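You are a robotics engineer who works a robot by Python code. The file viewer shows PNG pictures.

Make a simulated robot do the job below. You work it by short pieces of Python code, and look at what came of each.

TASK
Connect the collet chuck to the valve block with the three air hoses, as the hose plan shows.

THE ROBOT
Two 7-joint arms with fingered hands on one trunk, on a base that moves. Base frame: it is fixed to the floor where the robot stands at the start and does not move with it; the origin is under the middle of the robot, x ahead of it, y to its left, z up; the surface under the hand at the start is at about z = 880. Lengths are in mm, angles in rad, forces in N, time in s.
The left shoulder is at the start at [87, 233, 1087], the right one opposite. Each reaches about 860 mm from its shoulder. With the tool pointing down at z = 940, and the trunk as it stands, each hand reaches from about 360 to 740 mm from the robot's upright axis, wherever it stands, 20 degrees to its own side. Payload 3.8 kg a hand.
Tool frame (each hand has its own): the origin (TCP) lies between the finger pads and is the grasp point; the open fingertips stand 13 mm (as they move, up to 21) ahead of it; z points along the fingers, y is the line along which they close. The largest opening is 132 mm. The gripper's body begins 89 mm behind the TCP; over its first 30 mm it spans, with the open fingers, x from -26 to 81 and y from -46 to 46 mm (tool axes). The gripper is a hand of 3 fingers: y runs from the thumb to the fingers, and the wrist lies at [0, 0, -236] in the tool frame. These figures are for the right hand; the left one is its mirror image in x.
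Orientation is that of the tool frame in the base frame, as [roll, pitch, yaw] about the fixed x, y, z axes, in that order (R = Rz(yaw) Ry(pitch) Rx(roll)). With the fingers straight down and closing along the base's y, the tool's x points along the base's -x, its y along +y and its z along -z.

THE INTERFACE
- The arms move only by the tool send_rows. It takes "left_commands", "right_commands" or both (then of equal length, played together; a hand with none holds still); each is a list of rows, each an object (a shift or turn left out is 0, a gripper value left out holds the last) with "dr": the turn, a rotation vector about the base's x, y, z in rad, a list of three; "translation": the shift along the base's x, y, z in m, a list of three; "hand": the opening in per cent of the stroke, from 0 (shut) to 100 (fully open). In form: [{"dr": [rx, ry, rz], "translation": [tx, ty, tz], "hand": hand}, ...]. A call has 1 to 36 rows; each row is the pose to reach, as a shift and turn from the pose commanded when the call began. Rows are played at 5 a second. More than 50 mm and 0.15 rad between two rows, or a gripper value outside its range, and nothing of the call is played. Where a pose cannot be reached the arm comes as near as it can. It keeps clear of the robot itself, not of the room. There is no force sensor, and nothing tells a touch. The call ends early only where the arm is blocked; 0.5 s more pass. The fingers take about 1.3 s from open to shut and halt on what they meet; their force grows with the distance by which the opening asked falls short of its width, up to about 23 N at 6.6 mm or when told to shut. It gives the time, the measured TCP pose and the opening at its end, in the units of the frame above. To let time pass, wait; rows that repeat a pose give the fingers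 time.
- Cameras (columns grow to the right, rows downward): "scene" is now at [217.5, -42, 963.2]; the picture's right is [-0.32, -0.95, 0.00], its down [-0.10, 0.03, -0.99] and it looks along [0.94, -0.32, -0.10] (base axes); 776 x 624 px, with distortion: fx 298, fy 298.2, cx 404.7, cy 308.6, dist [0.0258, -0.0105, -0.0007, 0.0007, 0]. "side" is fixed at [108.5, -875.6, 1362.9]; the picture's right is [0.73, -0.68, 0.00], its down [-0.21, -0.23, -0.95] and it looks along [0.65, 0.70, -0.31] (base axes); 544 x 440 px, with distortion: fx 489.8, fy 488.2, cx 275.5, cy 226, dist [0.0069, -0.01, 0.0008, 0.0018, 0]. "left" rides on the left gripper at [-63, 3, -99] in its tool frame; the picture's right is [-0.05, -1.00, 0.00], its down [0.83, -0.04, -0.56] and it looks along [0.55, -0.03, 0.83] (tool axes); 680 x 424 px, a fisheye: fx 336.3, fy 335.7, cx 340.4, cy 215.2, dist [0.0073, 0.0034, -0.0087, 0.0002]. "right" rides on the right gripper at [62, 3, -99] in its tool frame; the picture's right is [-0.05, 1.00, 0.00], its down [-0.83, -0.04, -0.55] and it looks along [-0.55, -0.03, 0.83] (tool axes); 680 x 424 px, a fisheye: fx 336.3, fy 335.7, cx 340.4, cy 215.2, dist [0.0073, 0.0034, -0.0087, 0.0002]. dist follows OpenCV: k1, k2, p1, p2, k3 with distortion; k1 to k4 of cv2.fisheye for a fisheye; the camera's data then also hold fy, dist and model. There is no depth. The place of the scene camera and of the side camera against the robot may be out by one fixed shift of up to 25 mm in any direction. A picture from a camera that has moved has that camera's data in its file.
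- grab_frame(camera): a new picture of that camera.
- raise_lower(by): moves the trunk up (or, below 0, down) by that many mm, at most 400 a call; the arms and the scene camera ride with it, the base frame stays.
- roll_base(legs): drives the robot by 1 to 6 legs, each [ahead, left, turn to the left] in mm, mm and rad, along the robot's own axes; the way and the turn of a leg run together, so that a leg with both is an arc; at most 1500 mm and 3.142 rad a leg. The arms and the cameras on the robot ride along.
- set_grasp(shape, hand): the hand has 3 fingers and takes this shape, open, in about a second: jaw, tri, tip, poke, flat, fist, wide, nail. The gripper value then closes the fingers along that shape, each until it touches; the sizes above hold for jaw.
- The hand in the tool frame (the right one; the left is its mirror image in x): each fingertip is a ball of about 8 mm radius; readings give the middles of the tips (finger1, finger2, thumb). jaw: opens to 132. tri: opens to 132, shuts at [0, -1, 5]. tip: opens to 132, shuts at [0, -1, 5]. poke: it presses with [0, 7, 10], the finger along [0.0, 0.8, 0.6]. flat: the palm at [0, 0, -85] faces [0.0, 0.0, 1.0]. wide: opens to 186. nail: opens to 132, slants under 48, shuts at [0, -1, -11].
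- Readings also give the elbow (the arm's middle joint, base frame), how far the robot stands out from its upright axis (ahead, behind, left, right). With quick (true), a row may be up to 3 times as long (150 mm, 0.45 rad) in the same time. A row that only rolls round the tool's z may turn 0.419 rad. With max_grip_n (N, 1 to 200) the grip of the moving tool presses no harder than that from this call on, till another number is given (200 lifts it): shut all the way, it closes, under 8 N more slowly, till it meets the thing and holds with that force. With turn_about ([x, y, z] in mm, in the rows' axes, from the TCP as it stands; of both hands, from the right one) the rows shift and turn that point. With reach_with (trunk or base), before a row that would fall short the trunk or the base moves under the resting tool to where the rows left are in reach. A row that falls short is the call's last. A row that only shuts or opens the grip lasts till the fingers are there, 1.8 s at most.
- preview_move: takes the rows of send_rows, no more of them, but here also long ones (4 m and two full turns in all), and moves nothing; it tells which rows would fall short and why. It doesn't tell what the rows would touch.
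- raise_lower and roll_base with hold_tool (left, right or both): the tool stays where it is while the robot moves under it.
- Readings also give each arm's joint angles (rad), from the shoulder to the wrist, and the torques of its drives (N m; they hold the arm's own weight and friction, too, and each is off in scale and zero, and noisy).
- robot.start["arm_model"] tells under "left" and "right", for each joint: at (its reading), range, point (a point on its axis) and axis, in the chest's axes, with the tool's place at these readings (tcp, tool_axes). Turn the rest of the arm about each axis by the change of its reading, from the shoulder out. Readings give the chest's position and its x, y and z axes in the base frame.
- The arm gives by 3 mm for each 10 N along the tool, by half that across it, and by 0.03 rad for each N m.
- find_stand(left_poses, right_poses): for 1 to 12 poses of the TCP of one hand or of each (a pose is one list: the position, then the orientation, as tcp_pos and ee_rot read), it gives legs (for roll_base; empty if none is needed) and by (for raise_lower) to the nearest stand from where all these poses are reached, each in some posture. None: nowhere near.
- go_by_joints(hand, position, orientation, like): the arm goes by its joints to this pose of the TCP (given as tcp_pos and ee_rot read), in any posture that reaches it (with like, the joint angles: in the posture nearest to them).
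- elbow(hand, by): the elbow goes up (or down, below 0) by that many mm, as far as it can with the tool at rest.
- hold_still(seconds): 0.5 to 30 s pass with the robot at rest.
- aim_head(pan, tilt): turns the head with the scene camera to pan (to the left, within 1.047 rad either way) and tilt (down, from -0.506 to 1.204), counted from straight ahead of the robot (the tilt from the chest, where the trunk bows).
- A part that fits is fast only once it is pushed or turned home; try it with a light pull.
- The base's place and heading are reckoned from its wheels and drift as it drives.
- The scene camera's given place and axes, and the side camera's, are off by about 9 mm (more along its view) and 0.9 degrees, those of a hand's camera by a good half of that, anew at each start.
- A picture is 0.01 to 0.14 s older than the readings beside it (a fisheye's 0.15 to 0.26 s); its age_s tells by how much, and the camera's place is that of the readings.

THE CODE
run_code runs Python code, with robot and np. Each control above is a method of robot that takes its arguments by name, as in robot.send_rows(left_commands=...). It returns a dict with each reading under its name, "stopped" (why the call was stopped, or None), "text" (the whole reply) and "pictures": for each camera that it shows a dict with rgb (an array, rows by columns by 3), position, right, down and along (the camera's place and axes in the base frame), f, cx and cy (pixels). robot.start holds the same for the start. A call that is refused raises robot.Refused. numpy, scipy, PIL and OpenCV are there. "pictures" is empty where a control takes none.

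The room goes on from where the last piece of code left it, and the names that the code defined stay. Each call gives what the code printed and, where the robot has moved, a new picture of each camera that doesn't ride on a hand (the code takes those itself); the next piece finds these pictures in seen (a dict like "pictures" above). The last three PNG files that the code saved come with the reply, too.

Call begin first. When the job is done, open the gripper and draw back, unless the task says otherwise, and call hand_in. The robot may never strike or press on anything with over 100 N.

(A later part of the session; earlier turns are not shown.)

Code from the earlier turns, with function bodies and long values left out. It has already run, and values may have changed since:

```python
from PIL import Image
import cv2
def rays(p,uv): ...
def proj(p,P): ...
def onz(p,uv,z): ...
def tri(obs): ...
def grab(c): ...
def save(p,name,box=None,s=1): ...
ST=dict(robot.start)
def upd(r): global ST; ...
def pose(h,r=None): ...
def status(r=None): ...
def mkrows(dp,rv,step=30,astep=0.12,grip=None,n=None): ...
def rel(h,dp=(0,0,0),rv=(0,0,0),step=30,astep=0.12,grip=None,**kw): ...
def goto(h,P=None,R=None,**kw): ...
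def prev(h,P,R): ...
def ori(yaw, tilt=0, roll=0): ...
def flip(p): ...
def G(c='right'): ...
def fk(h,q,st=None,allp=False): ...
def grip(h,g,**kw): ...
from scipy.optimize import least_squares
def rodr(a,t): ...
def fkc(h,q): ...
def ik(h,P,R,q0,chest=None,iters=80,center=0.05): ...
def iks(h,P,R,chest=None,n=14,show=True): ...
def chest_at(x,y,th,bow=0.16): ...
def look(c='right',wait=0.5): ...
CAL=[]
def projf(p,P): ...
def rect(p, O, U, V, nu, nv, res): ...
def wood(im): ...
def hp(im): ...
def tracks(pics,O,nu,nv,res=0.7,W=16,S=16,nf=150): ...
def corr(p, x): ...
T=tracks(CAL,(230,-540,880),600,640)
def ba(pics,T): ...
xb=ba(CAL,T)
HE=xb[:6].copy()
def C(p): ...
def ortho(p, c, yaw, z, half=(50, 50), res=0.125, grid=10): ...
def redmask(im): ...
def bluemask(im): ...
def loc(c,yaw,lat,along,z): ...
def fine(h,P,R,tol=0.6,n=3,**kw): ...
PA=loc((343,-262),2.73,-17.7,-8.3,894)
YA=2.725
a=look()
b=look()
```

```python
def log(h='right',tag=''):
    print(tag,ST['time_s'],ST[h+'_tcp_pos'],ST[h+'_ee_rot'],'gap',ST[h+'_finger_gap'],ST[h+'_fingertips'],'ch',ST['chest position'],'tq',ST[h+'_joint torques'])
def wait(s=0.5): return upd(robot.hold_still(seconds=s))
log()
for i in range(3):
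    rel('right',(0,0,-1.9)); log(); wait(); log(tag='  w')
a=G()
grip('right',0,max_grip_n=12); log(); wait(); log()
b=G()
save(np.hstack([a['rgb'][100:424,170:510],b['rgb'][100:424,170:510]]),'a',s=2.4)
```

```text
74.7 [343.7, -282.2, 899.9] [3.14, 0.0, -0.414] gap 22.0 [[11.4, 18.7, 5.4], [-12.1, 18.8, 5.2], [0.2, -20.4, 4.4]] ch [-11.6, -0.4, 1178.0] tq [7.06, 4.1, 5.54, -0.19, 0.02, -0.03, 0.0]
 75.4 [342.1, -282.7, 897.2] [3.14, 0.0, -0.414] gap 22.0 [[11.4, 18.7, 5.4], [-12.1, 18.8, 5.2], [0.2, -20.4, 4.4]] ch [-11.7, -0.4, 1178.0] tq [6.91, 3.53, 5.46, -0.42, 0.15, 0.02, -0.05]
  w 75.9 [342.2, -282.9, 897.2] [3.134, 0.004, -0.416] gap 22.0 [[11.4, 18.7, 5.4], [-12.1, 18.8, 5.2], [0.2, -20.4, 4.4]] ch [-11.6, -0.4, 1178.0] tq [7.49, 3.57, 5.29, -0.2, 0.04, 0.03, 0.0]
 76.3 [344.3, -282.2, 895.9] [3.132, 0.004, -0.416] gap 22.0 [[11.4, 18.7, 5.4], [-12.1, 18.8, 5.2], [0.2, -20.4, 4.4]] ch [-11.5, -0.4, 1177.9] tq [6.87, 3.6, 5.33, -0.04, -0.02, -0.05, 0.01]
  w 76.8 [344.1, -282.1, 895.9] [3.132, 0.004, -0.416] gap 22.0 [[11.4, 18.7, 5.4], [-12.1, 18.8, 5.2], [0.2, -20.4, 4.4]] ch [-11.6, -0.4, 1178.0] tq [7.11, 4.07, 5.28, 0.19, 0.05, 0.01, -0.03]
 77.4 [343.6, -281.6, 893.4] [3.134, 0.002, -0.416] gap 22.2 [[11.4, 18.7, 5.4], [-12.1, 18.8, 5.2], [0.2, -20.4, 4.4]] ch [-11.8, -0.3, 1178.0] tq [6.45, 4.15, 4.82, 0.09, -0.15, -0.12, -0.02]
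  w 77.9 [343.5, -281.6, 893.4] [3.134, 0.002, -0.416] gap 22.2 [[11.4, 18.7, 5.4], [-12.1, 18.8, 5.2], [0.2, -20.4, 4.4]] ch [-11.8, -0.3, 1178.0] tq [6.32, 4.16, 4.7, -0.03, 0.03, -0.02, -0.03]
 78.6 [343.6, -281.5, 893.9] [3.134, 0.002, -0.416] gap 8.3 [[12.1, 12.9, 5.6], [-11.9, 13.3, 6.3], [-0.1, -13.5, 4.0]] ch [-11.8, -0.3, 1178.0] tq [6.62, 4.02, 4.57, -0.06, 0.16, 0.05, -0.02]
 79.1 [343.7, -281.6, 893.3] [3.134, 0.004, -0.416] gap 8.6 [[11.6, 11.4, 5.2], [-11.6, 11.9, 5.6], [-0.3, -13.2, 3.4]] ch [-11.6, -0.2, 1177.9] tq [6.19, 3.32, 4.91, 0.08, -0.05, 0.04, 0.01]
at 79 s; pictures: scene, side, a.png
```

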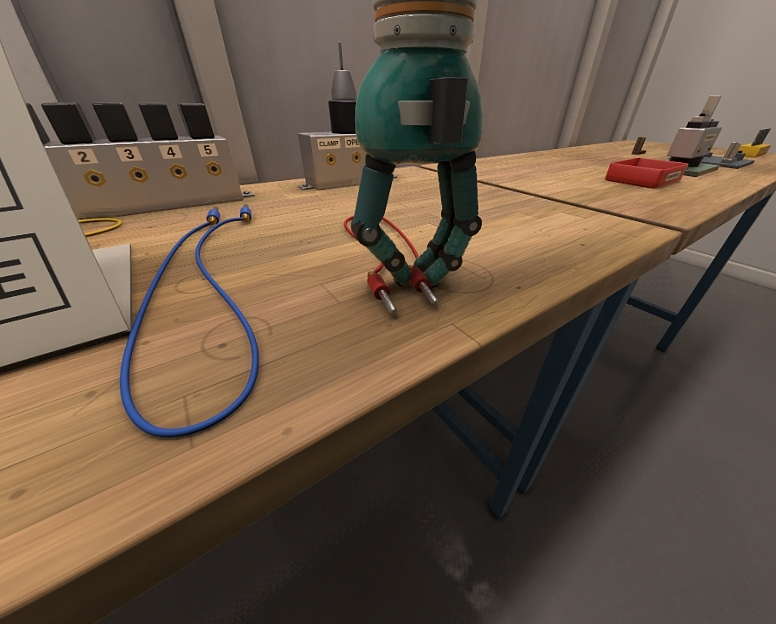

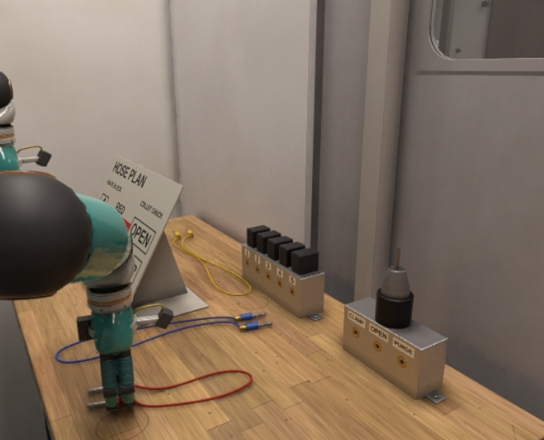

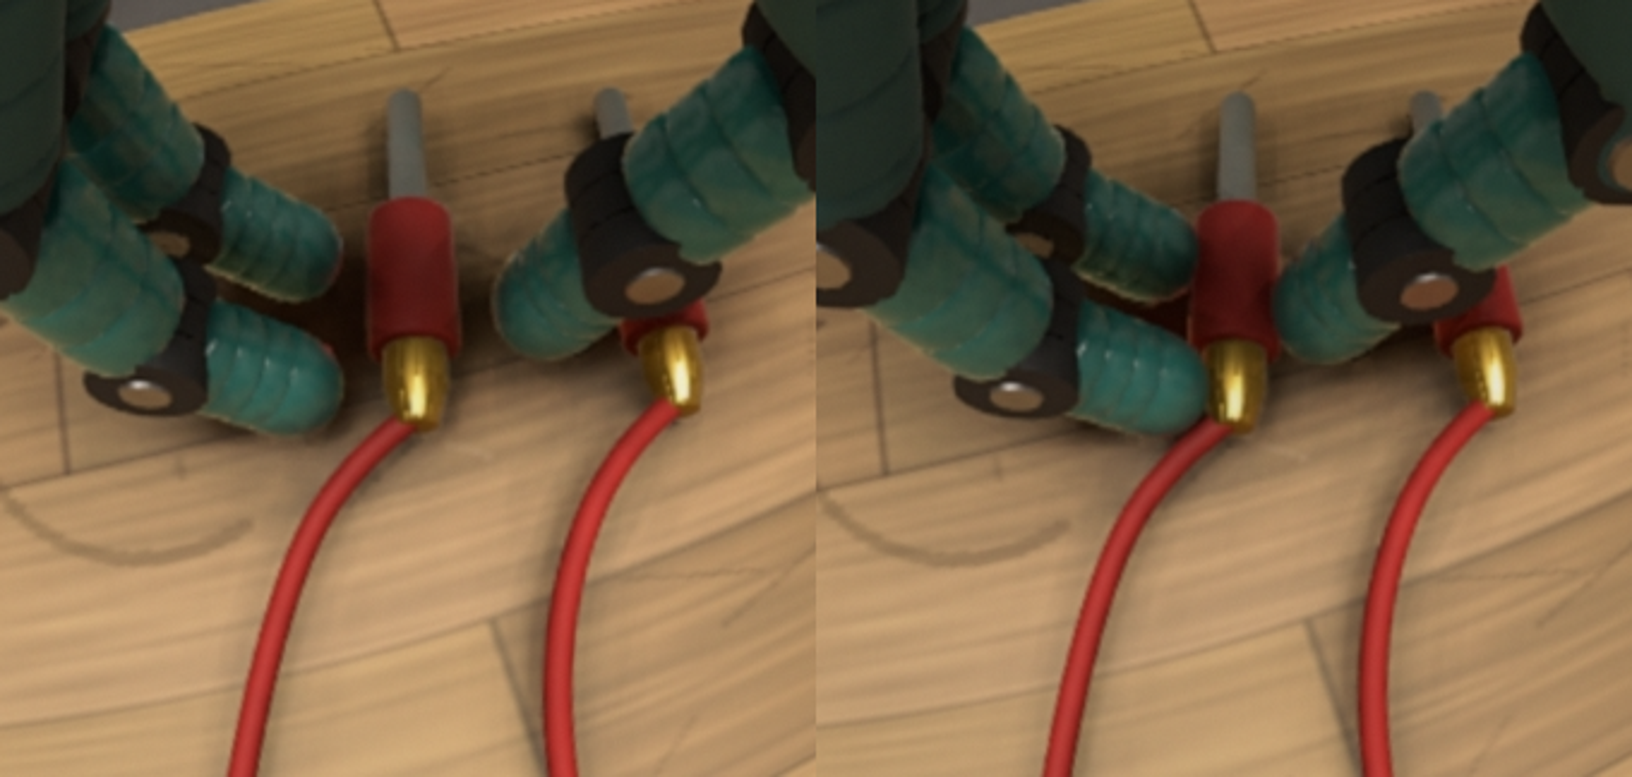

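```python
grip('right',0,max_grip_n=200); log()
rel('right',(0,0,24),step=6); log()
a=look()
rel('right',(0,0,36),step=12); log()
b=look()
save(np.hstack([a['rgb'][100:424,170:510],b['rgb'][100:424,170:510]]),'a',s=2.4)
s=grab('scene'); save(s,'b',(330,150,510,290),5)
```

```text
79.8 [343.6, -281.6, 893.3] [3.134, 0.002, -0.416] gap 8.1 [[12.1, 10.0, 5.3], [-12.2, 10.3, 4.8], [0.4, -11.5, 3.5]] ch [-11.7, -0.2, 1178.0] tq [6.22, 3.42, 4.62, 0.06, 0.08, 0.15, -0.01]
 81.1 [343.0, -282.6, 915.8] [3.134, 0.002, -0.416] gap 0.0 [[11.8, 4.4, 5.1], [-12.0, 5.9, 4.0], [0.5, -6.2, 3.1]] ch [-11.6, -0.4, 1178.0] tq [6.98, 3.2, 5.58, -0.38, 0.05, 0.01, 0.01]
 82.7 [343.3, -282.3, 953.7] [3.134, 0.002, -0.416] gap 0.0 [[12.1, 0.5, 3.1], [-12.3, 0.9, 4.1], [0.1, -2.0, 1.4]] ch [-14.5, 0.3, 1180.0] tq [7.26, 3.26, 5.57, -0.74, 0.14, 0.05, -0.03]
at 83 s; pictures: scene, side, a.png, b.png
```

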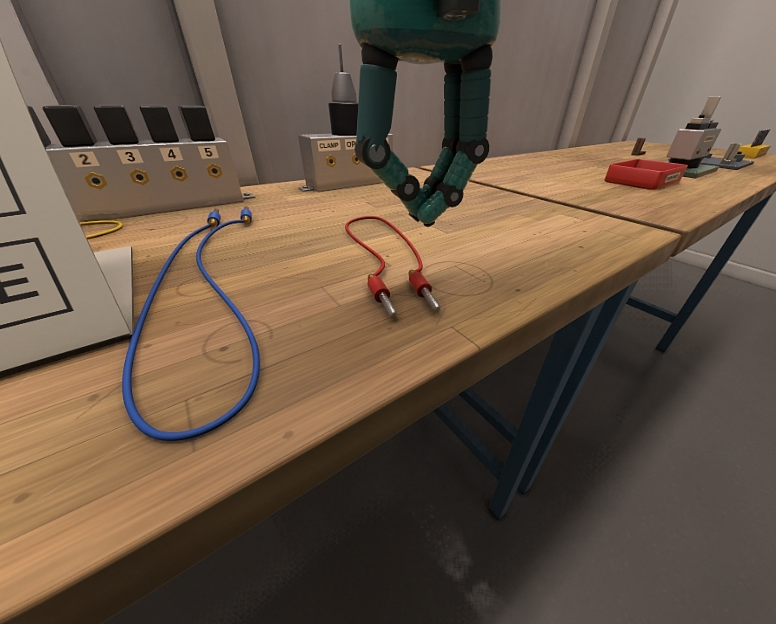

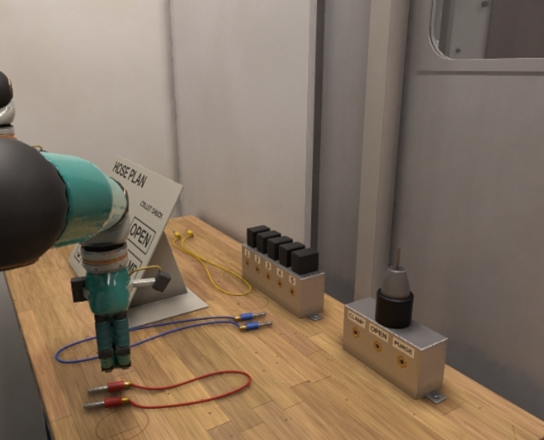

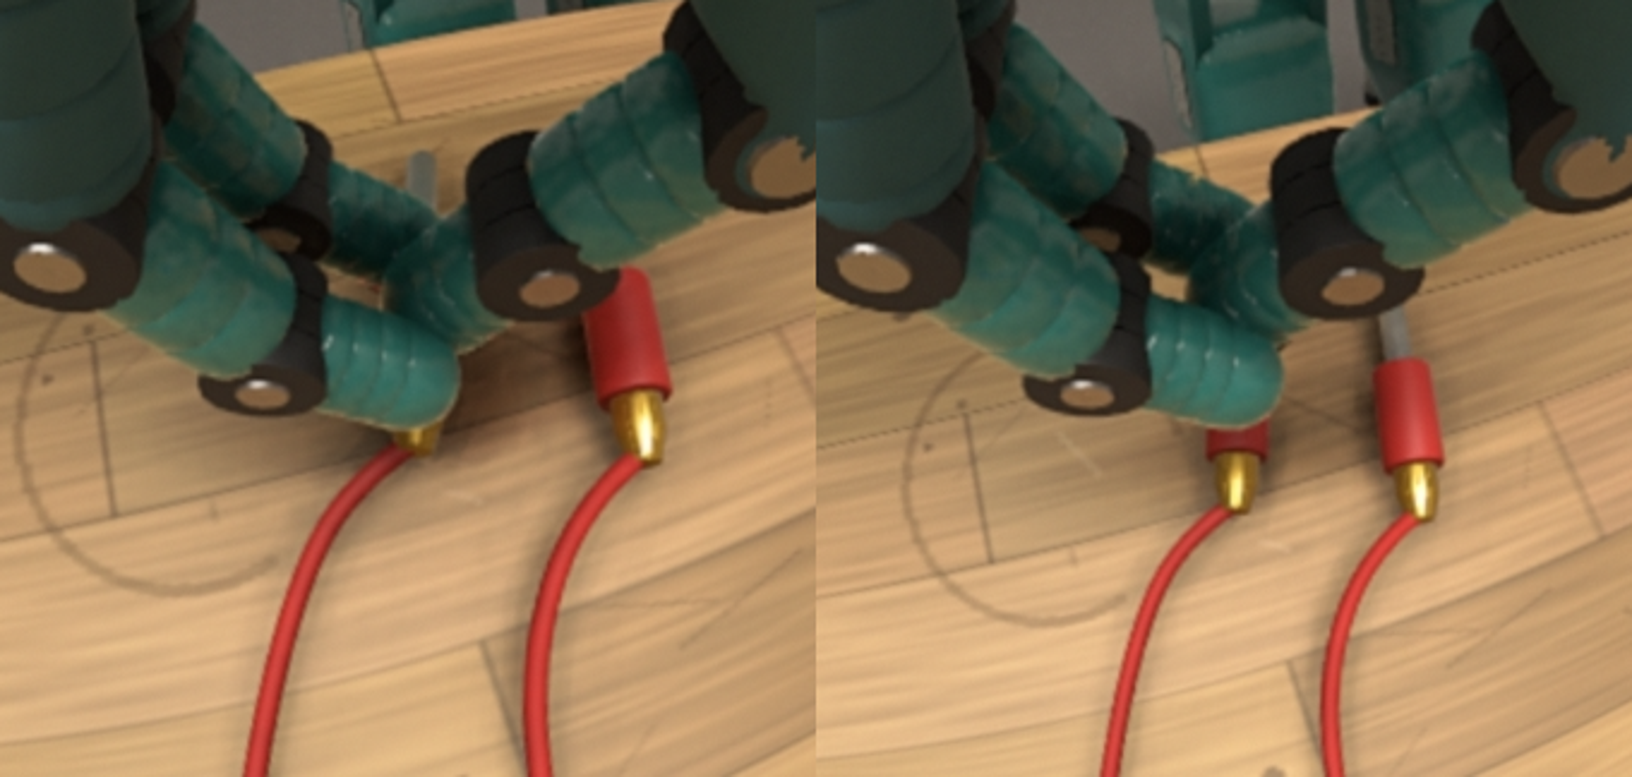

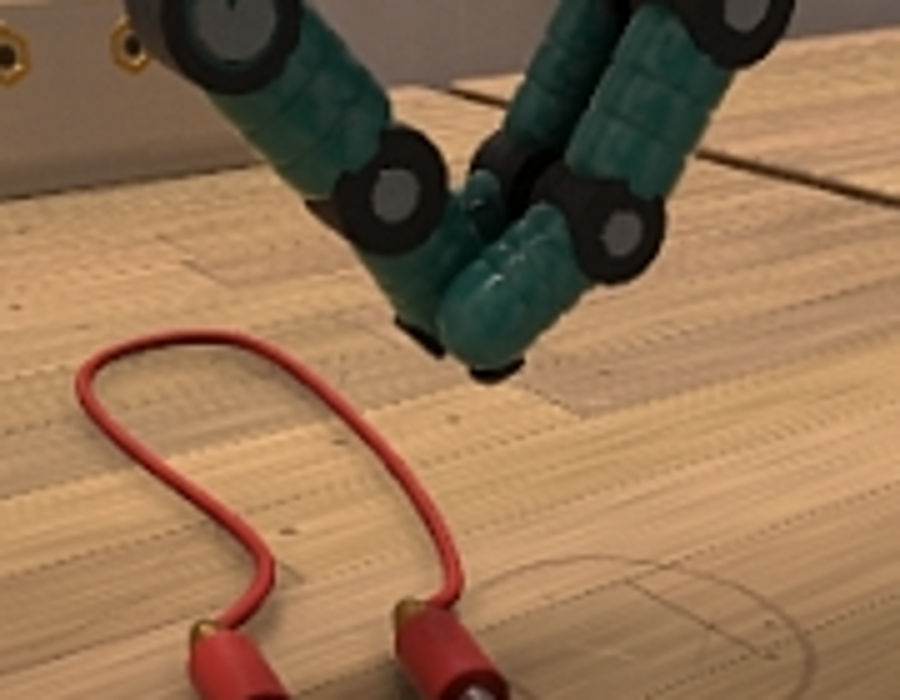

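```python
ims=[]
def toolview(p,h='right',x=0,half=(60,45),zc=-20,res=0.25):
    P,R=pose(h); M=R.as_matrix()
    O=P+M@np.array([x,-half[0],zc-half[1]])
    im=rect(p,O,M[:,1],M[:,2],int(2*half[0]/res),int(2*half[1]/res),res).copy()
    for k in range(-100,101,10):
        i=int(round((k+half[0])/res)); j=int(round((k-zc+half[1])/res))
        if 0<=i<im.shape[1]: im[::5,i]=255; cv2.putText(im,str(k),(i+2,12),0,0.35,(255,255,255),1)
        if 0<=j<im.shape[0]: im[j,::5]=255; cv2.putText(im,str(k),(2,j-2),0,0.35,(255,255,255),1)
    return im
goto('right',(345,-200,1040),ori(2.06))
upd(robot.aim_head(pan=-1.04,tilt=0.1))
for sh,gs in [('jaw',(17,10,5)),('nail',(17,10,5))]:
    upd(robot.set_grasp(shape=sh,hand='right')); row=[]
    for g in gs:
        grip('right',g); wait(); print(sh,g,ST['right_finger_gap'],ST['right_fingertips'])
        s=grab('scene'); row.append(toolview(s,x=-6))
    ims.append(np.hstack(row))
save(np.vstack(ims),'a')
print(s['position'])
```

```text
jaw 17 22.7 [[11.9, 19.7, 5.1], [-12.3, 19.9, 5.1], [-0.2, -18.8, 4.1]]
jaw 10 12.3 [[11.4, 14.1, 4.4], [-12.0, 13.7, 5.5], [0.5, -14.9, 3.3]]
jaw 5 6.4 [[11.9, 11.5, 5.2], [-12.2, 11.1, 5.0], [-0.2, -12.2, 4.6]]
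nail 17 22.2 [[11.7, 18.9, -10.8], [-12.0, 18.3, -10.7], [-0.1, -21.2, -12.1]]
nail 10 12.7 [[11.7, 14.8, -11.3], [-11.6, 14.9, -11.2], [-0.1, -16.0, -12.3]]
nail 5 6.5 [[12.2, 10.8, -11.1], [-12.2, 11.0, -12.1], [0.0, -12.3, -12.3]]
[ 198.4  -93.  1095.6]
at 101 s; pictures: scene, side, a.png
```

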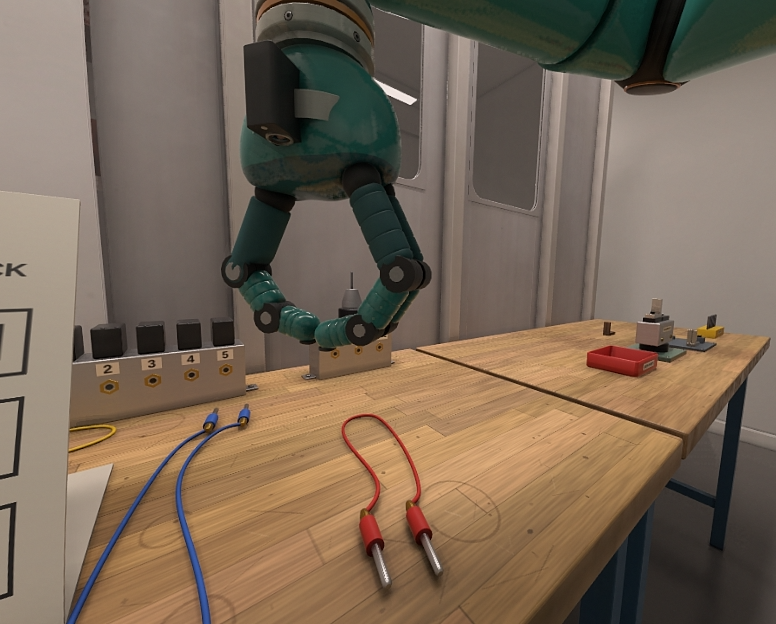

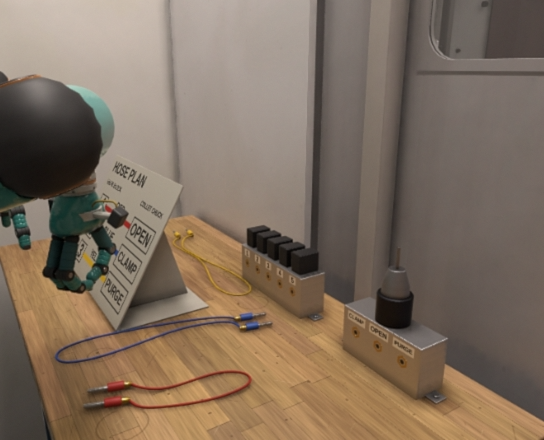

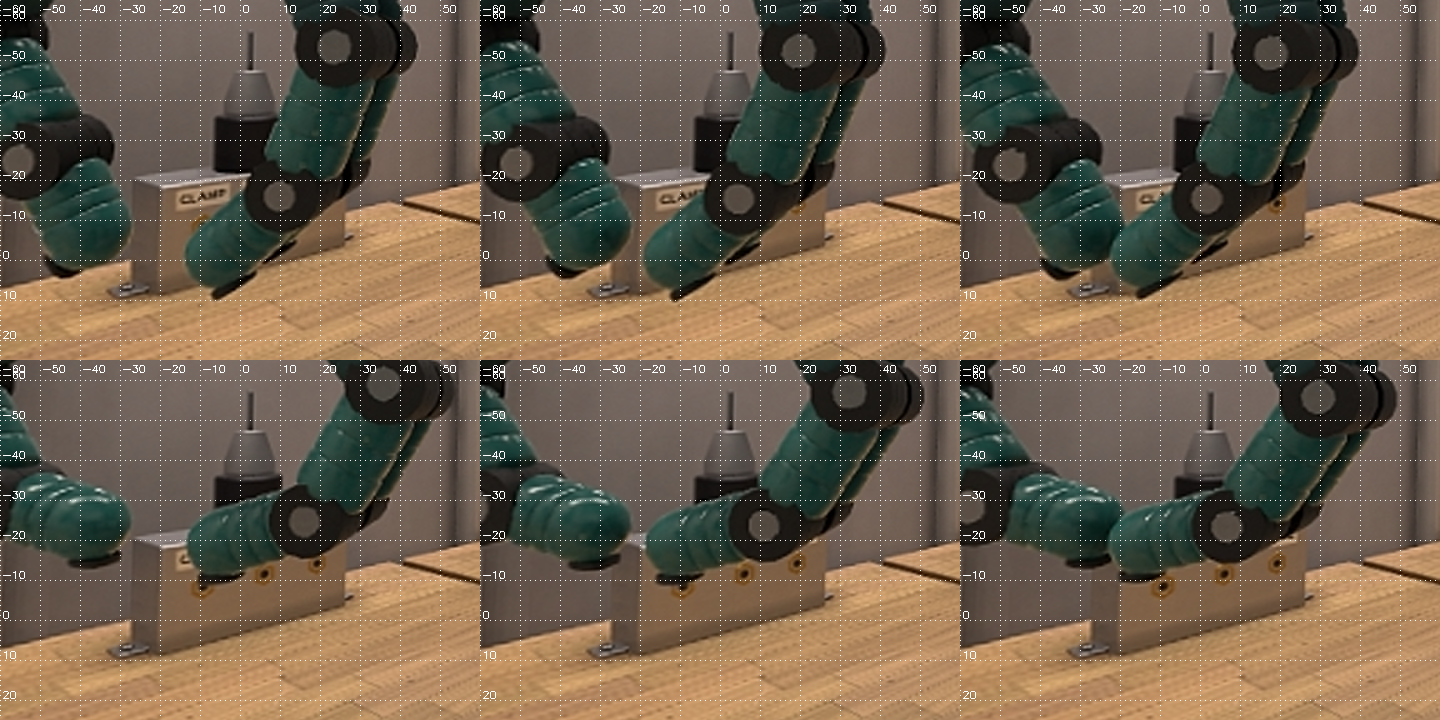

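```python
from scipy.optimize import minimize
from scipy.ndimage import map_coordinates
def yellowmask(im):
    h=cv2.cvtColor(im,cv2.COLOR_RGB2HSV); return (h[...,0]>=19)&(h[...,0]<=32)&(h[...,1]>170)&(h[...,2]>70)
MASK={'red':redmask,'blue':bluemask,'yellow':yellowmask}
def sil(cam,c,d):
    # silhouette sample points and outward normals (3D) of plug: c = sleeve centre, d = pin direction
    d=d/np.linalg.norm(d); v=c-cam; n=np.cross(d,v); n/=np.linalg.norm(n); u=np.cross(n,d)
    if u@v>0: u=-u   # u points to the camera side
    P=[];N=[];K=[]
    for s in np.linspace(-10,10,11):
        for sg in (-1,1): P.append(c+d*s+sg*6.5*n);N.append(sg*n);K.append(0)
    for s in np.linspace(19,37,10):
        for sg in (-1,1): P.append(c+d*s+sg*3.15*n);N.append(sg*n);K.append(1)
    ct=c+d*38.1; vv=ct-cam; vv/=np.linalg.norm(vv); w=d-(d@vv)*vv; w/=np.linalg.norm(w)
    for a in np.linspace(-1,1,7):
        m=w*np.cos(a)+n*np.sin(a); P.append(ct+3.15*m);N.append(m);K.append(2)
    for a in np.linspace(-0.9,0.9,7):
        P.append(c+d*12.25+6.5*(u*np.cos(a)+n*np.sin(a)));N.append(d);K.append(3)
    return np.array(P),np.array(N),np.array(K)
def feat(p):
    if '_f' not in p:
        lab=cv2.cvtColor(p['rgb'].astype(np.float32)/255,cv2.COLOR_RGB2Lab); lab[...,0]*=0.5; p['_f']=lab
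    return p['_f']
def escore(p,c,d,e=1.2):
    P,N,K=sil(p['position'],c,d); a=projf(p,P); b=projf(p,P+0.3*N); n=b-a; n/=np.linalg.norm(n,axis=1)[:,None]+1e-9
    F=feat(p); s=0
    for k in range(3):
        s=s+(map_coordinates(F[...,k],(a+e*n)[:,::-1].T,order=1)-map_coordinates(F[...,k],(a-e*n)[:,::-1].T,order=1))**2
    return np.mean(np.sqrt(np.sqrt(s)+2))
def drawplug(p,c,d,s=4,half=75):
    P,N,K=sil(p['position'],c,d); a=projf(p,P); m=projf(p,c+d*10)[0].round().astype(int)
    x0,y0=m[0]-half,m[1]-half
    im=np.array(Image.fromarray(p['rgb']).crop((x0,y0,x0+2*half,y0+2*half)).resize((2*half*s,2*half*s),Image.BICUBIC))
    for u in a: cv2.circle(im,(int(round((u[0]-x0+0.5)*s-0.5)),int(round((u[1]-y0+0.5)*s-0.5))),1,(0,255,0),-1)
    return im
def dirv(yaw,pitch=0): return np.array([np.cos(yaw)*np.cos(pitch),np.sin(yaw)*np.cos(pitch),np.sin(pitch)])
ZT=880.3
def findplugs(p,col,c,half=90):
    res=0.5; im=rect(p,(c[0]-half,c[1]-half,ZT+6.5),(1,0,0),(0,1,0),int(2*half/res),int(2*half/res),res)
    m=cv2.morphologyEx(MASK[col](im).astype(np.uint8),cv2.MORPH_OPEN,cv2.getStructuringElement(cv2.MORPH_ELLIPSE,(19,19)))
    n,l,st,ce=cv2.connectedComponentsWithStats(m); out=[]
    for k in range(1,n):
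        if st[k,4]*res*res<150: continue
        xy=np.argwhere(l==k)[:,::-1]*res+[c[0]-half,c[1]-half]; c0=xy.mean(0); w,v=np.linalg.eigh(np.cov(xy.T)); y0=np.arctan2(v[1,1],v[0,1])
        best=None
        for y in (y0,y0+np.pi):
          for dy in (-0.12,0,0.12):
            x=np.r_[c0,(y+dy)*30]
            for e in (3,1.3):
                r=minimize(lambda x:-escore(p,np.r_[x[:2],ZT+6.5],dirv(x[2]/30),e),x,method='Nelder-Mead',options=dict(initial_simplex=x+np.vstack([np.zeros(3),np.eye(3)*e*0.5]),xatol=0.03,fatol=1e-3)); x=r.x
            if best is None or r.fun<best.fun: best=r
        out.append((np.r_[best.x[:2],ZT+6.5],(best.x[2]/30+np.pi)%(2*np.pi)-np.pi,-best.fun))
    return out
upd(robot.set_grasp(shape='jaw',hand='right')); grip('right',40)
goto('right',(360,-280,930),ori(2.7))
a=C(look()); pl=findplugs(a,'red',(345,-262)); print(pl)
save(np.hstack([drawplug(a,c,dirv(y)) for c,y,_ in pl]),'a')
```

```text
goto err 3.935733730830928 0.0061635454045005445
[(array([ 334.35 , -276.005,  886.8  ]), np.float64(2.65692096431488), np.float64(4.220337867736816)), (array([ 353.857, -243.429,  886.8  ]), np.float64(2.7178719656869124), np.float64(4.2119832038879395))]
at 106 s; pictures: scene, side, a.png
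```

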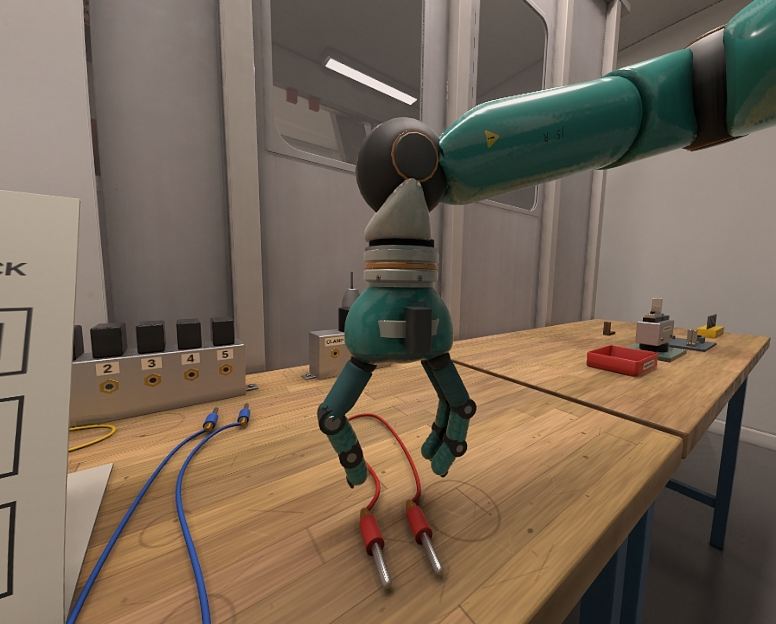

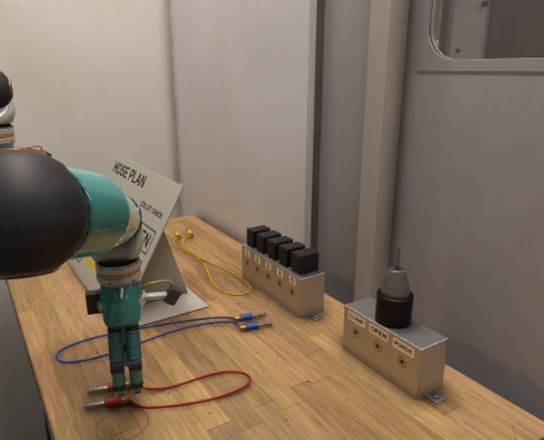

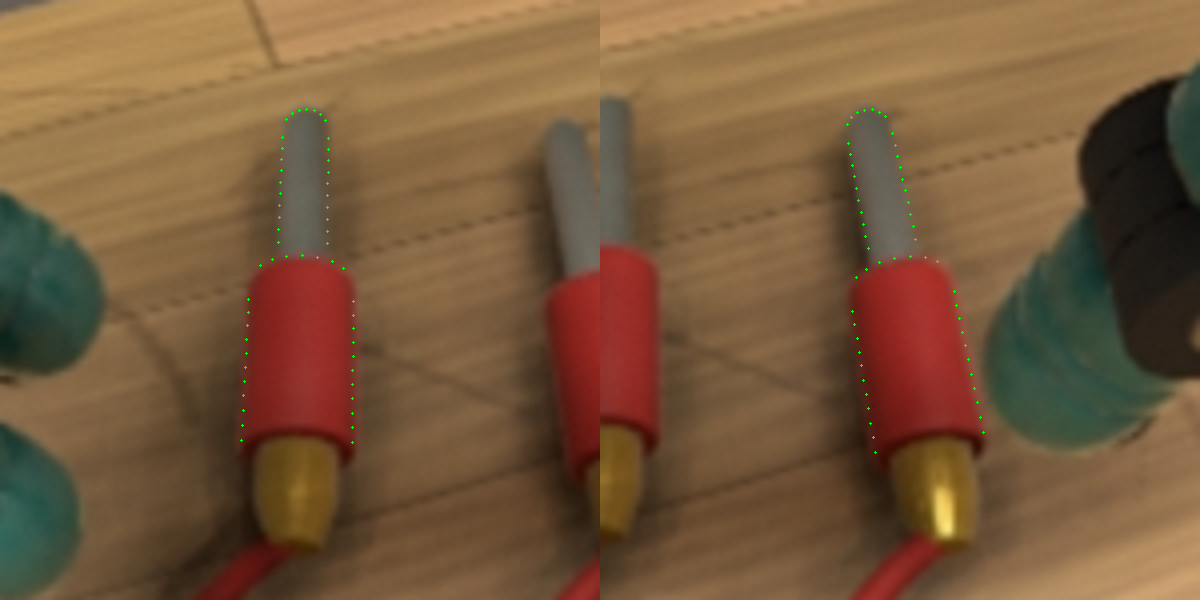

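```python
p0,Ro=pose('right'); cum=np.zeros(3)
for dp,step in [((0,0,0),1),((0,0,0),1),((1,0,0),1),((1,0,0),1),((1,0,0),1),((1,0,0),1),((0,1,0),1),((0,1,0),1),((0,1,0),1),((0,0,1),1),((0,0,1),1),((0,0,1),1),((10,0,0),1),((-10,0,0),1),((10,0,0),10),((-10,0,0),10),((0,0,-10),1),((0,0,10),1),((0,0,-10),10),((0,0,10),10)]:
    rel('right',dp,step=step); cum+=dp; e1=pose('right')[0]-p0-cum; wait(); 
    print(dp,step,e1,pose('right')[0]-p0-cum,(pose('right')[1]*Ro.inv()).as_rotvec()*1000,ST['right_joint angles'])
```

```text
(0, 0, 0) 1 [ 0.3 -0.1  0.6] [ 0.3 -0.1  0.6] [ 0.  0. -2.] [1.578, 1.482, -1.546, 2.203, -1.522, 1.258, -0.082]
(0, 0, 0) 1 [0.3 0.  0.6] [0.3 0.  0.6] [ 0.  0. -2.] [1.578, 1.482, -1.546, 2.203, -1.522, 1.258, -0.082]
(1, 0, 0) 1 [ 0.1 -0.5  1.4] [ 0.2 -0.5  1.5] [ 0.  0. -2.] [1.578, 1.48, -1.545, 2.197, -1.52, 1.258, -0.086]
(1, 0, 0) 1 [-1.3  0.1  1. ] [-1.2  0.1  1.1] [ 0.868  1.802 -2.   ] [1.578, 1.477, -1.545, 2.194, -1.52, 1.26, -0.084]
(1, 0, 0) 1 [1.1 0.1 1.1] [1.1 0.  1. ] [-0.434 -0.901 -2.   ] [1.578, 1.477, -1.545, 2.192, -1.52, 1.26, -0.087]
(1, 0, 0) 1 [0.1 0.  1. ] [0.1 0.  1.1] [-0.434 -0.901 -2.   ] [1.578, 1.477, -1.545, 2.192, -1.52, 1.26, -0.087]
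(0, 1, 0) 1 [-0.4 -0.2  0.1] [-0.5 -0.3  0. ] [ 0.901 -0.434 -1.004] [1.576, 1.473, -1.545, 2.189, -1.522, 1.258, -0.086]
(0, 1, 0) 1 [0.4 1.1 0.4] [0.4 1.2 0.6] [ 1.335  0.467 -1.004] [1.578, 1.468, -1.545, 2.189, -1.522, 1.258, -0.082]
(0, 1, 0) 1 [0.4 0.2 0.6] [0.4 0.1 0.5] [0.866 1.803 0.   ] [1.578, 1.468, -1.545, 2.189, -1.522, 1.258, -0.082]
(0, 0, 1) 1 [-1.2 -1.1 -0.1] [-1.2 -1.1  0. ] [0.866 1.803 0.   ] [1.58, 1.47, -1.543, 2.19, -1.52, 1.262, -0.082]
(0, 0, 1) 1 [-0.5 -1.5  0.4] [-0.5 -1.5  0.4] [0.866 1.803 0.   ] [1.581, 1.471, -1.541, 2.19, -1.518, 1.264, -0.082]
(0, 0, 1) 1 [-0.2 -1.1  0.1] [-0.2 -1.   0.2] [0.866 1.803 0.   ] [1.581, 1.471, -1.539, 2.19, -1.515, 1.265, -0.084]
(10, 0, 0) 1 [-1.4 -0.9  0.4] [-1.4 -0.9  0.4] [ 0.867  1.802 -1.   ] [1.581, 1.454, -1.536, 2.157, -1.508, 1.269, -0.101]
(-10, 0, 0) 1 [-1.3 -0.7 -0.1] [-1.  -0.9  0.4] [ 2.202  2.27  -1.005] [1.576, 1.471, -1.534, 2.192, -1.517, 1.267, -0.08]
(10, 0, 0) 10 [-0.2 -0.2 -0.2] [ 0.1 -0.2 -0.3] [ 0.434  0.901 -1.   ] [1.576, 1.449, -1.529, 2.152, -1.51, 1.272, -0.099]
(-10, 0, 0) 10 [-1.  -2.5  1.1] [-0.7 -2.4  0.9] [ 0.434  0.901 -1.   ] [1.574, 1.475, -1.525, 2.189, -1.513, 1.272, -0.087]
(0, 0, -10) 1 [-0.7 -2.   0.3] [-0.8 -2.1  0.3] [ 2.236  0.034 -1.009] [1.553, 1.463, -1.534, 2.19, -1.539, 1.255, -0.077]
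(0, 0, 10) 1 [-1.1 -1.9  0.4] [-1.  -1.9  0.3] [ 0.434  0.901 -2.   ] [1.567, 1.475, -1.52, 2.194, -1.517, 1.272, -0.082]
(0, 0, -10) 10 [-1.9  0.9 -0.2] [-2.2  0.9 -0.3] [ 1.768  1.369 -1.005] [1.548, 1.464, -1.529, 2.194, -1.543, 1.255, -0.072]
(0, 0, 10) 10 [-2.5 -2.3  1.1] [-2.4 -2.5  0.9] [ 0.434  0.901 -2.   ] [1.562, 1.477, -1.515, 2.197, -1.518, 1.274, -0.082]
at 132 s; pictures: scene, side
```

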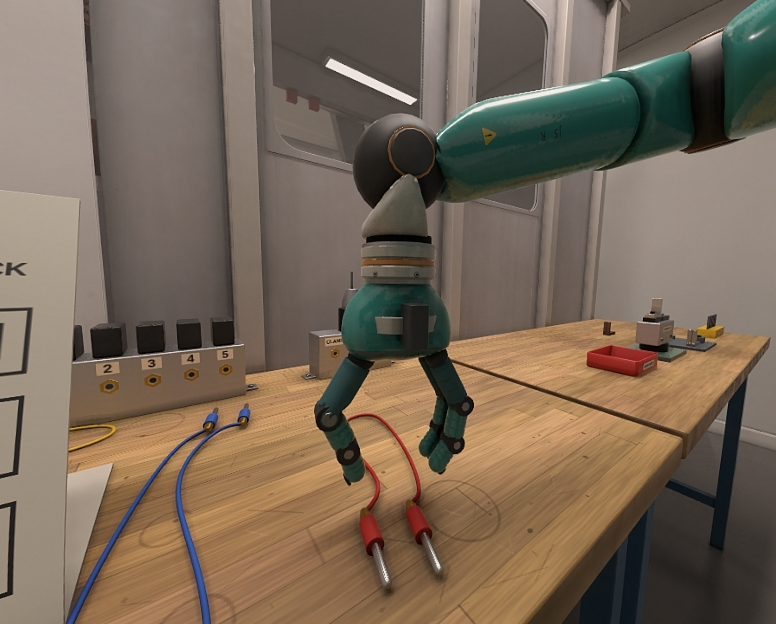

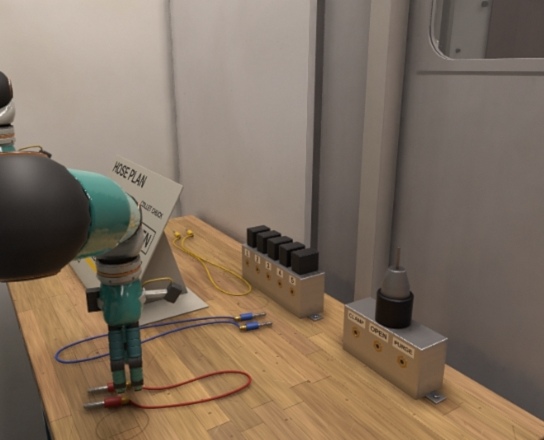

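```python
def crop2(*ps,box=(170,100,510,424),s=2.0,name='a'):
    save(np.hstack([p['rgb'][box[1]:box[3],box[0]:box[2]] for p in ps]),name,s=s)
c,y,_=pl[0]
PA=c-3*dirv(y); PA[2]=893
grip('right',17)
print(fine('right',PA+[0,0,18],ori(y),tol=1))
print(fine('right',PA+[0,0,3],ori(y),tol=1,step=3))
rel('right',(0,0,892.3-pose('right')[0][2]),step=1.5); log()
a=look()
grip('right',0,max_grip_n=5); log()
b=G()
rel('right',(0,0,16),step=8); log()
c_=look(); log()
wait(2); log()
crop2(a,b,c_,s=1.6)
```

```text
[-0.905 -1.297  0.3  ]
[-0.205  1.403 -1.8  ]
 140.4 [337.1, -276.1, 893.9] [3.136, 0.0, -0.482] gap 21.8 [[12.4, 18.7, 5.1], [-12.5, 19.4, 5.6], [-0.2, -19.6, 4.5]] ch [-11.3, -0.7, 1178.4] tq [6.38, 4.19, 4.66, -0.57, -0.14, 0.04, -0.03]
 141.6 [337.1, -276.1, 894.1] [3.136, 0.0, -0.482] gap 10.5 [[12.4, 13.8, 5.9], [-12.0, 12.9, 5.7], [-0.8, -15.3, 4.1]] ch [-11.2, -0.8, 1178.4] tq [6.48, 3.75, 4.62, -0.03, 0.17, 0.0, -0.02]
 142.5 [338.0, -275.9, 910.1] [3.134, 0.0, -0.482] gap 8.4 [[11.5, 12.2, 7.0], [-11.4, 11.8, 4.6], [-0.8, -15.3, 4.1]] ch [-10.9, -1.0, 1178.4] tq [7.15, 3.81, 5.42, -0.28, 0.11, 0.0, 0.0]
 143.0 [338.1, -276.0, 910.1] [3.134, 0.0, -0.482] gap 8.0 [[11.5, 12.2, 7.0], [-11.4, 11.8, 4.6], [-0.8, -15.3, 4.1]] ch [-11.0, -0.9, 1178.4] tq [7.06, 3.47, 5.53, -0.25, 0.04, 0.0, 0.01]
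 145.0 [338.1, -275.9, 910.0] [3.134, 0.0, -0.482] gap 8.0 [[11.5, 12.2, 7.0], [-11.4, 11.8, 4.6], [-0.8, -15.3, 4.1]] ch [-11.0, -0.9, 1178.4] tq [6.83, 3.75, 5.43, -0.12, 0.04, -0.01, 0.0]
at 145 s; pictures: scene, side, a.png
```

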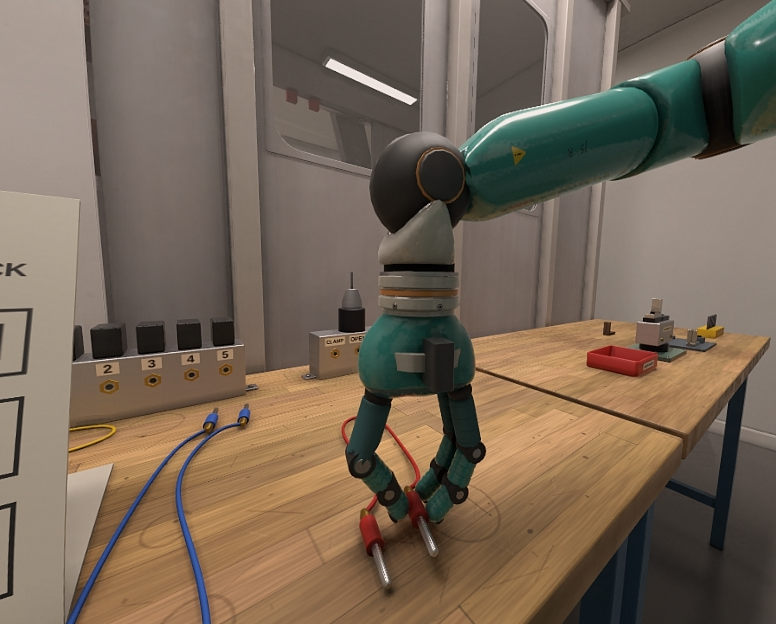

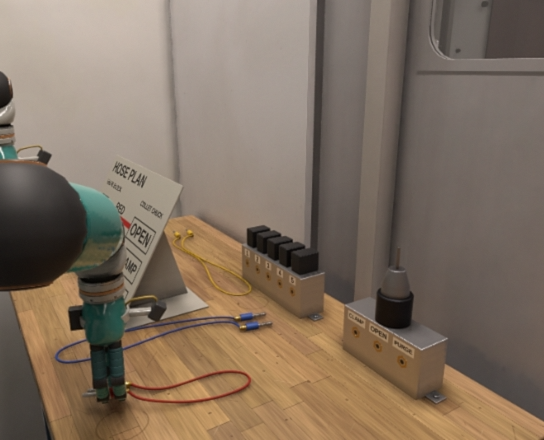

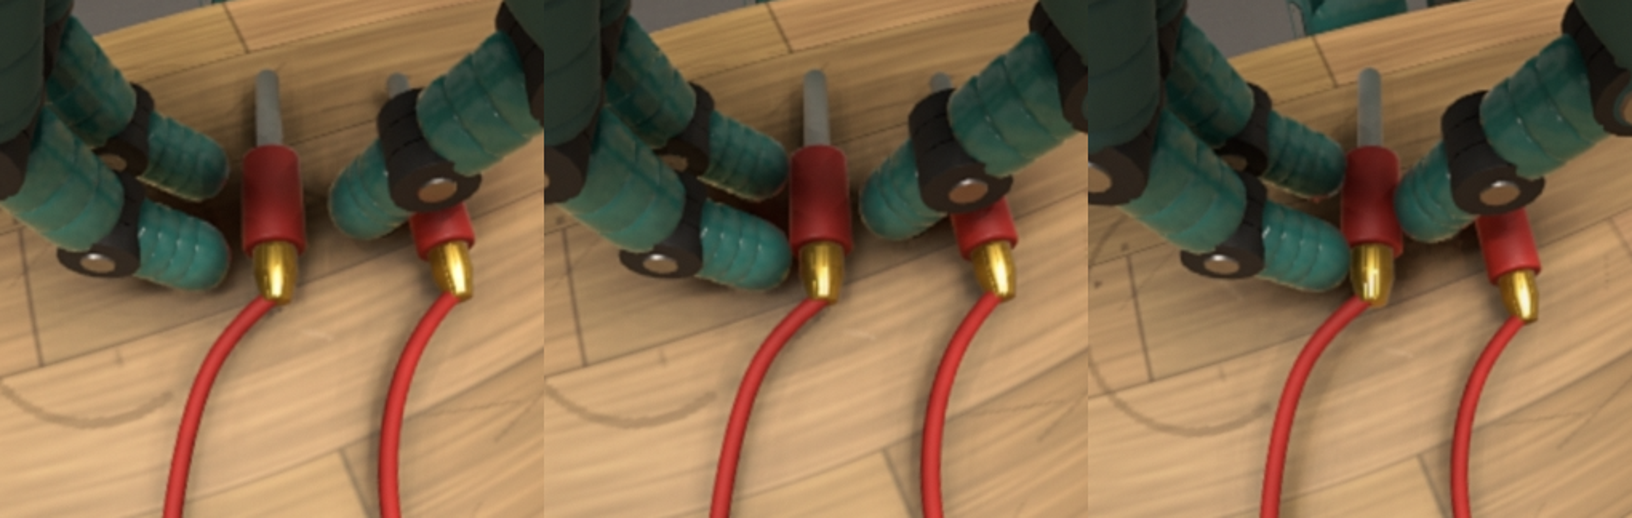

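```python
def yawof(R): 
    f=-R.as_matrix()[:,0]; return np.arctan2(f[1],f[0])
def carry(h,P,dyaw,step=12,astep=0.1,**kw):
    p,R=pose(h); return rel(h,np.array(P,float)-p,(0,0,dyaw),step=step,astep=astep,**kw)
rel('right',(0,0,35),step=8); log()
carry('right',(400,-440,945),-0.8); log(); a=look()
carry('right',(535,-470,940),-0.17-yawof(pose('right')[1])); log(); b=look()
crop2(c_,a,b,s=1.6); status()
```

```text
146.3 [337.0, -277.2, 946.2] [3.134, 0.0, -0.482] gap 8.0 [[11.5, 12.2, 7.0], [-11.4, 11.8, 4.6], [-0.8, -15.3, 4.1]] ch [-11.0, -0.9, 1178.4] tq [7.04, 3.47, 5.75, -0.64, 0.17, 0.03, -0.05]
 149.7 [399.4, -440.0, 944.5] [3.132, 0.0, -1.284] gap 8.5 [[11.3, 11.9, 4.5], [-11.4, 11.8, 4.6], [-0.6, -13.7, 4.4]] ch [-10.2, -0.9, 1178.1] tq [6.43, 4.6, 6.23, -0.86, -0.08, -0.05, -0.02]
 154.8 [535.9, -470.4, 937.8] [3.133, -0.001, 2.974] gap 8.5 [[11.3, 11.9, 4.5], [-11.4, 11.8, 4.6], [-0.6, -13.7, 4.4]] ch [-11.7, -0.1, 1179.1] tq [10.71, 4.72, 5.44, -1.37, 0.04, -0.02, 0.04]
left [303.5, 10.2, 1088.4] [-3.14, 0.003, -3.14] gap 131.9 jaw q [1.819, 0.684, -1.035, 2.04, -1.269, 1.738, 0.223] elb [340.4, 301.8, 1264.0]
right [535.8, -470.4, 937.9] [3.134, 0.001, 2.976] gap 8.5 jaw q [1.585, 1.286, -1.639, 1.119, -1.251, 1.332, 1.85] elb [244.2, -479.7, 1235.8]
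t 155.3 base [1.2, 2.7, -0.001] trunk [-475.0, 7.0] out [576.0, 280.0, 365.0, 551.0] chest [-11.8, -0.2, 1179.1] [0.9884, 0.0, -0.152]
at 155 s; pictures: scene, side, a.png
```

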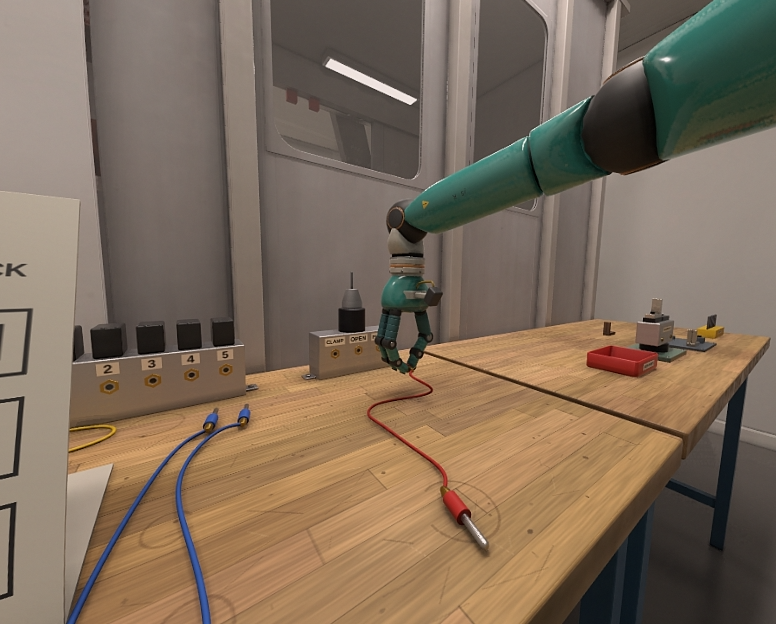

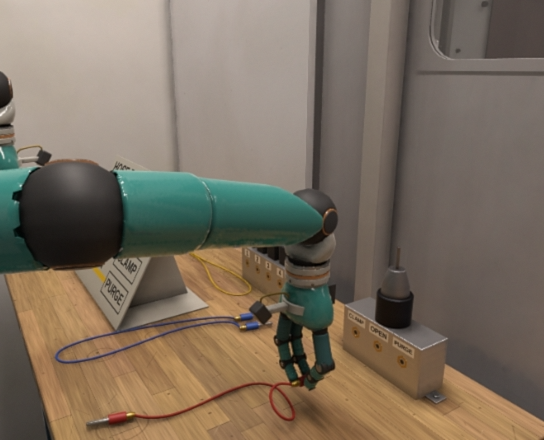

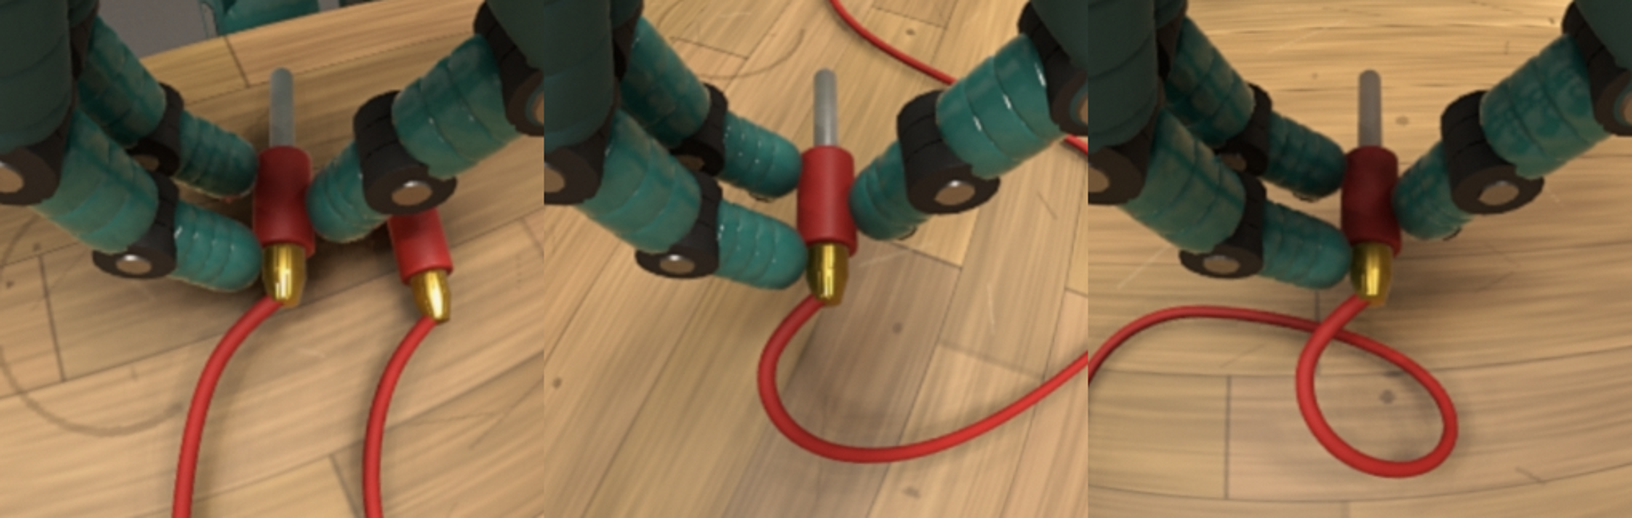

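```python
def toolcam(p,h='right'):
    # camera expressed in the tool frame
    st=p['st']; P,R=pose(h,st); M=R.as_matrix(); q=dict(p)
    q['position']=M.T@(p['position']-P)
    for k in ('right','down','along'): q[k]=M.T@p[k]
    return q
def inhand(p,x0=(-3,0,6.5,0,0),prior=(6.5,0),w=(0.0,0.0),fixz=True):
    q=toolcam(p); q['_f']=feat(p)
    def cd(x): return np.array(x[:3]),np.array([-np.cos(x[3]/30)*np.cos(x[4]/30),np.sin(x[3]/30)*np.cos(x[4]/30),-np.sin(x[4]/30)])
    x=np.array(x0,float)
    for e in (3,1.3):
        f=lambda u:-escore(q,*cd([u[0],u[1],x[2],u[2],x[4]]),e)
        u=x[[0,1,3]]; r=minimize(f,u,method='Nelder-Mead',options=dict(initial_simplex=u+np.vstack([np.zeros(3),np.eye(3)*e*0.5]),xatol=0.02,fatol=1e-4)); x[[0,1,3]]=r.x
    if not fixz:
        r=minimize(lambda u:-escore(q,*cd(u),1.2),x,method='Nelder-Mead',options=dict(initial_simplex=x+np.vstack([np.zeros(5),np.eye(5)*0.7]),xatol=0.02,fatol=1e-4)); x=r.x
    c,d=cd(x); return c,d,-r.fun,q
carry('right',(545,-330,930),0); carry('right',(545,-330,899),0,step=6); log()
ims=[]
for F in [5,8,11,14]:
    grip('right',0,max_grip_n=F)
    for k in range(2):
        a=C(look(wait=2.0)); c,d,s,q=inhand(a); print(F,ST['right_finger_gap'],ST['right_fingertips'],c,d,s)
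    ims.append(drawplug(q,c,d,s=3,half=70))
    if ST['right_finger_gap']<5: break
save(np.hstack(ims),'a')
```

```text
159.8 [547.9, -328.5, 898.5] [3.134, 0.001, 2.976] gap 9.1 [[11.3, 11.9, 4.5], [-11.4, 11.8, 4.6], [-0.6, -13.7, 4.4]] ch [-12.0, -0.1, 1179.1] tq [10.89, 4.23, 5.53, -1.1, -0.02, -0.07, 0.05]
5 8.0 [[11.3, 11.9, 4.5], [-11.4, 11.8, 4.6], [-0.6, -13.7, 4.4]] [1.994 1.176 6.5  ] [-0.998 -0.063 -0.   ] 3.5323047637939453
5 8.0 [[11.3, 11.9, 4.5], [-11.4, 11.8, 4.6], [-0.6, -13.7, 4.4]] [2.043 1.228 6.5  ] [-0.998 -0.061 -0.   ] 3.3965811729431152
8 7.9 [[11.3, 11.9, 4.5], [-12.1, 10.7, 4.7], [-0.6, -13.7, 4.4]] [1.838 1.197 6.5  ] [-0.998 -0.065 -0.   ] 3.544362783432007
8 7.9 [[11.3, 11.9, 4.5], [-12.1, 10.7, 4.7], [-0.6, -13.7, 4.4]] [1.855 1.039 6.5  ] [-0.998 -0.063 -0.   ] 3.6141514778137207
11 7.4 [[12.1, 10.9, 5.8], [-12.1, 10.7, 4.7], [-0.6, -13.7, 4.4]] [2.046 0.916 6.5  ] [-0.997 -0.076 -0.   ] 3.2590060234069824
11 7.4 [[12.1, 10.9, 5.8], [-12.1, 10.7, 4.7], [-0.6, -13.7, 4.4]] [2.076 0.92  6.5  ] [-0.997 -0.075 -0.   ] 3.329709768295288
14 6.6 [[11.6, 11.0, 6.3], [-12.1, 9.6, 4.3], [-0.6, -13.7, 4.4]] [1.721 0.855 6.5  ] [-0.996 -0.085 -0.   ] 3.3359806537628174
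14 6.6 [[11.6, 11.0, 6.3], [-12.1, 9.6, 4.3], [-0.6, -13.7, 4.4]] [1.692 0.846 6.5  ] [-0.996 -0.084 -0.   ] 3.317537784576416
at 177 s; pictures: scene, side, a.png
```

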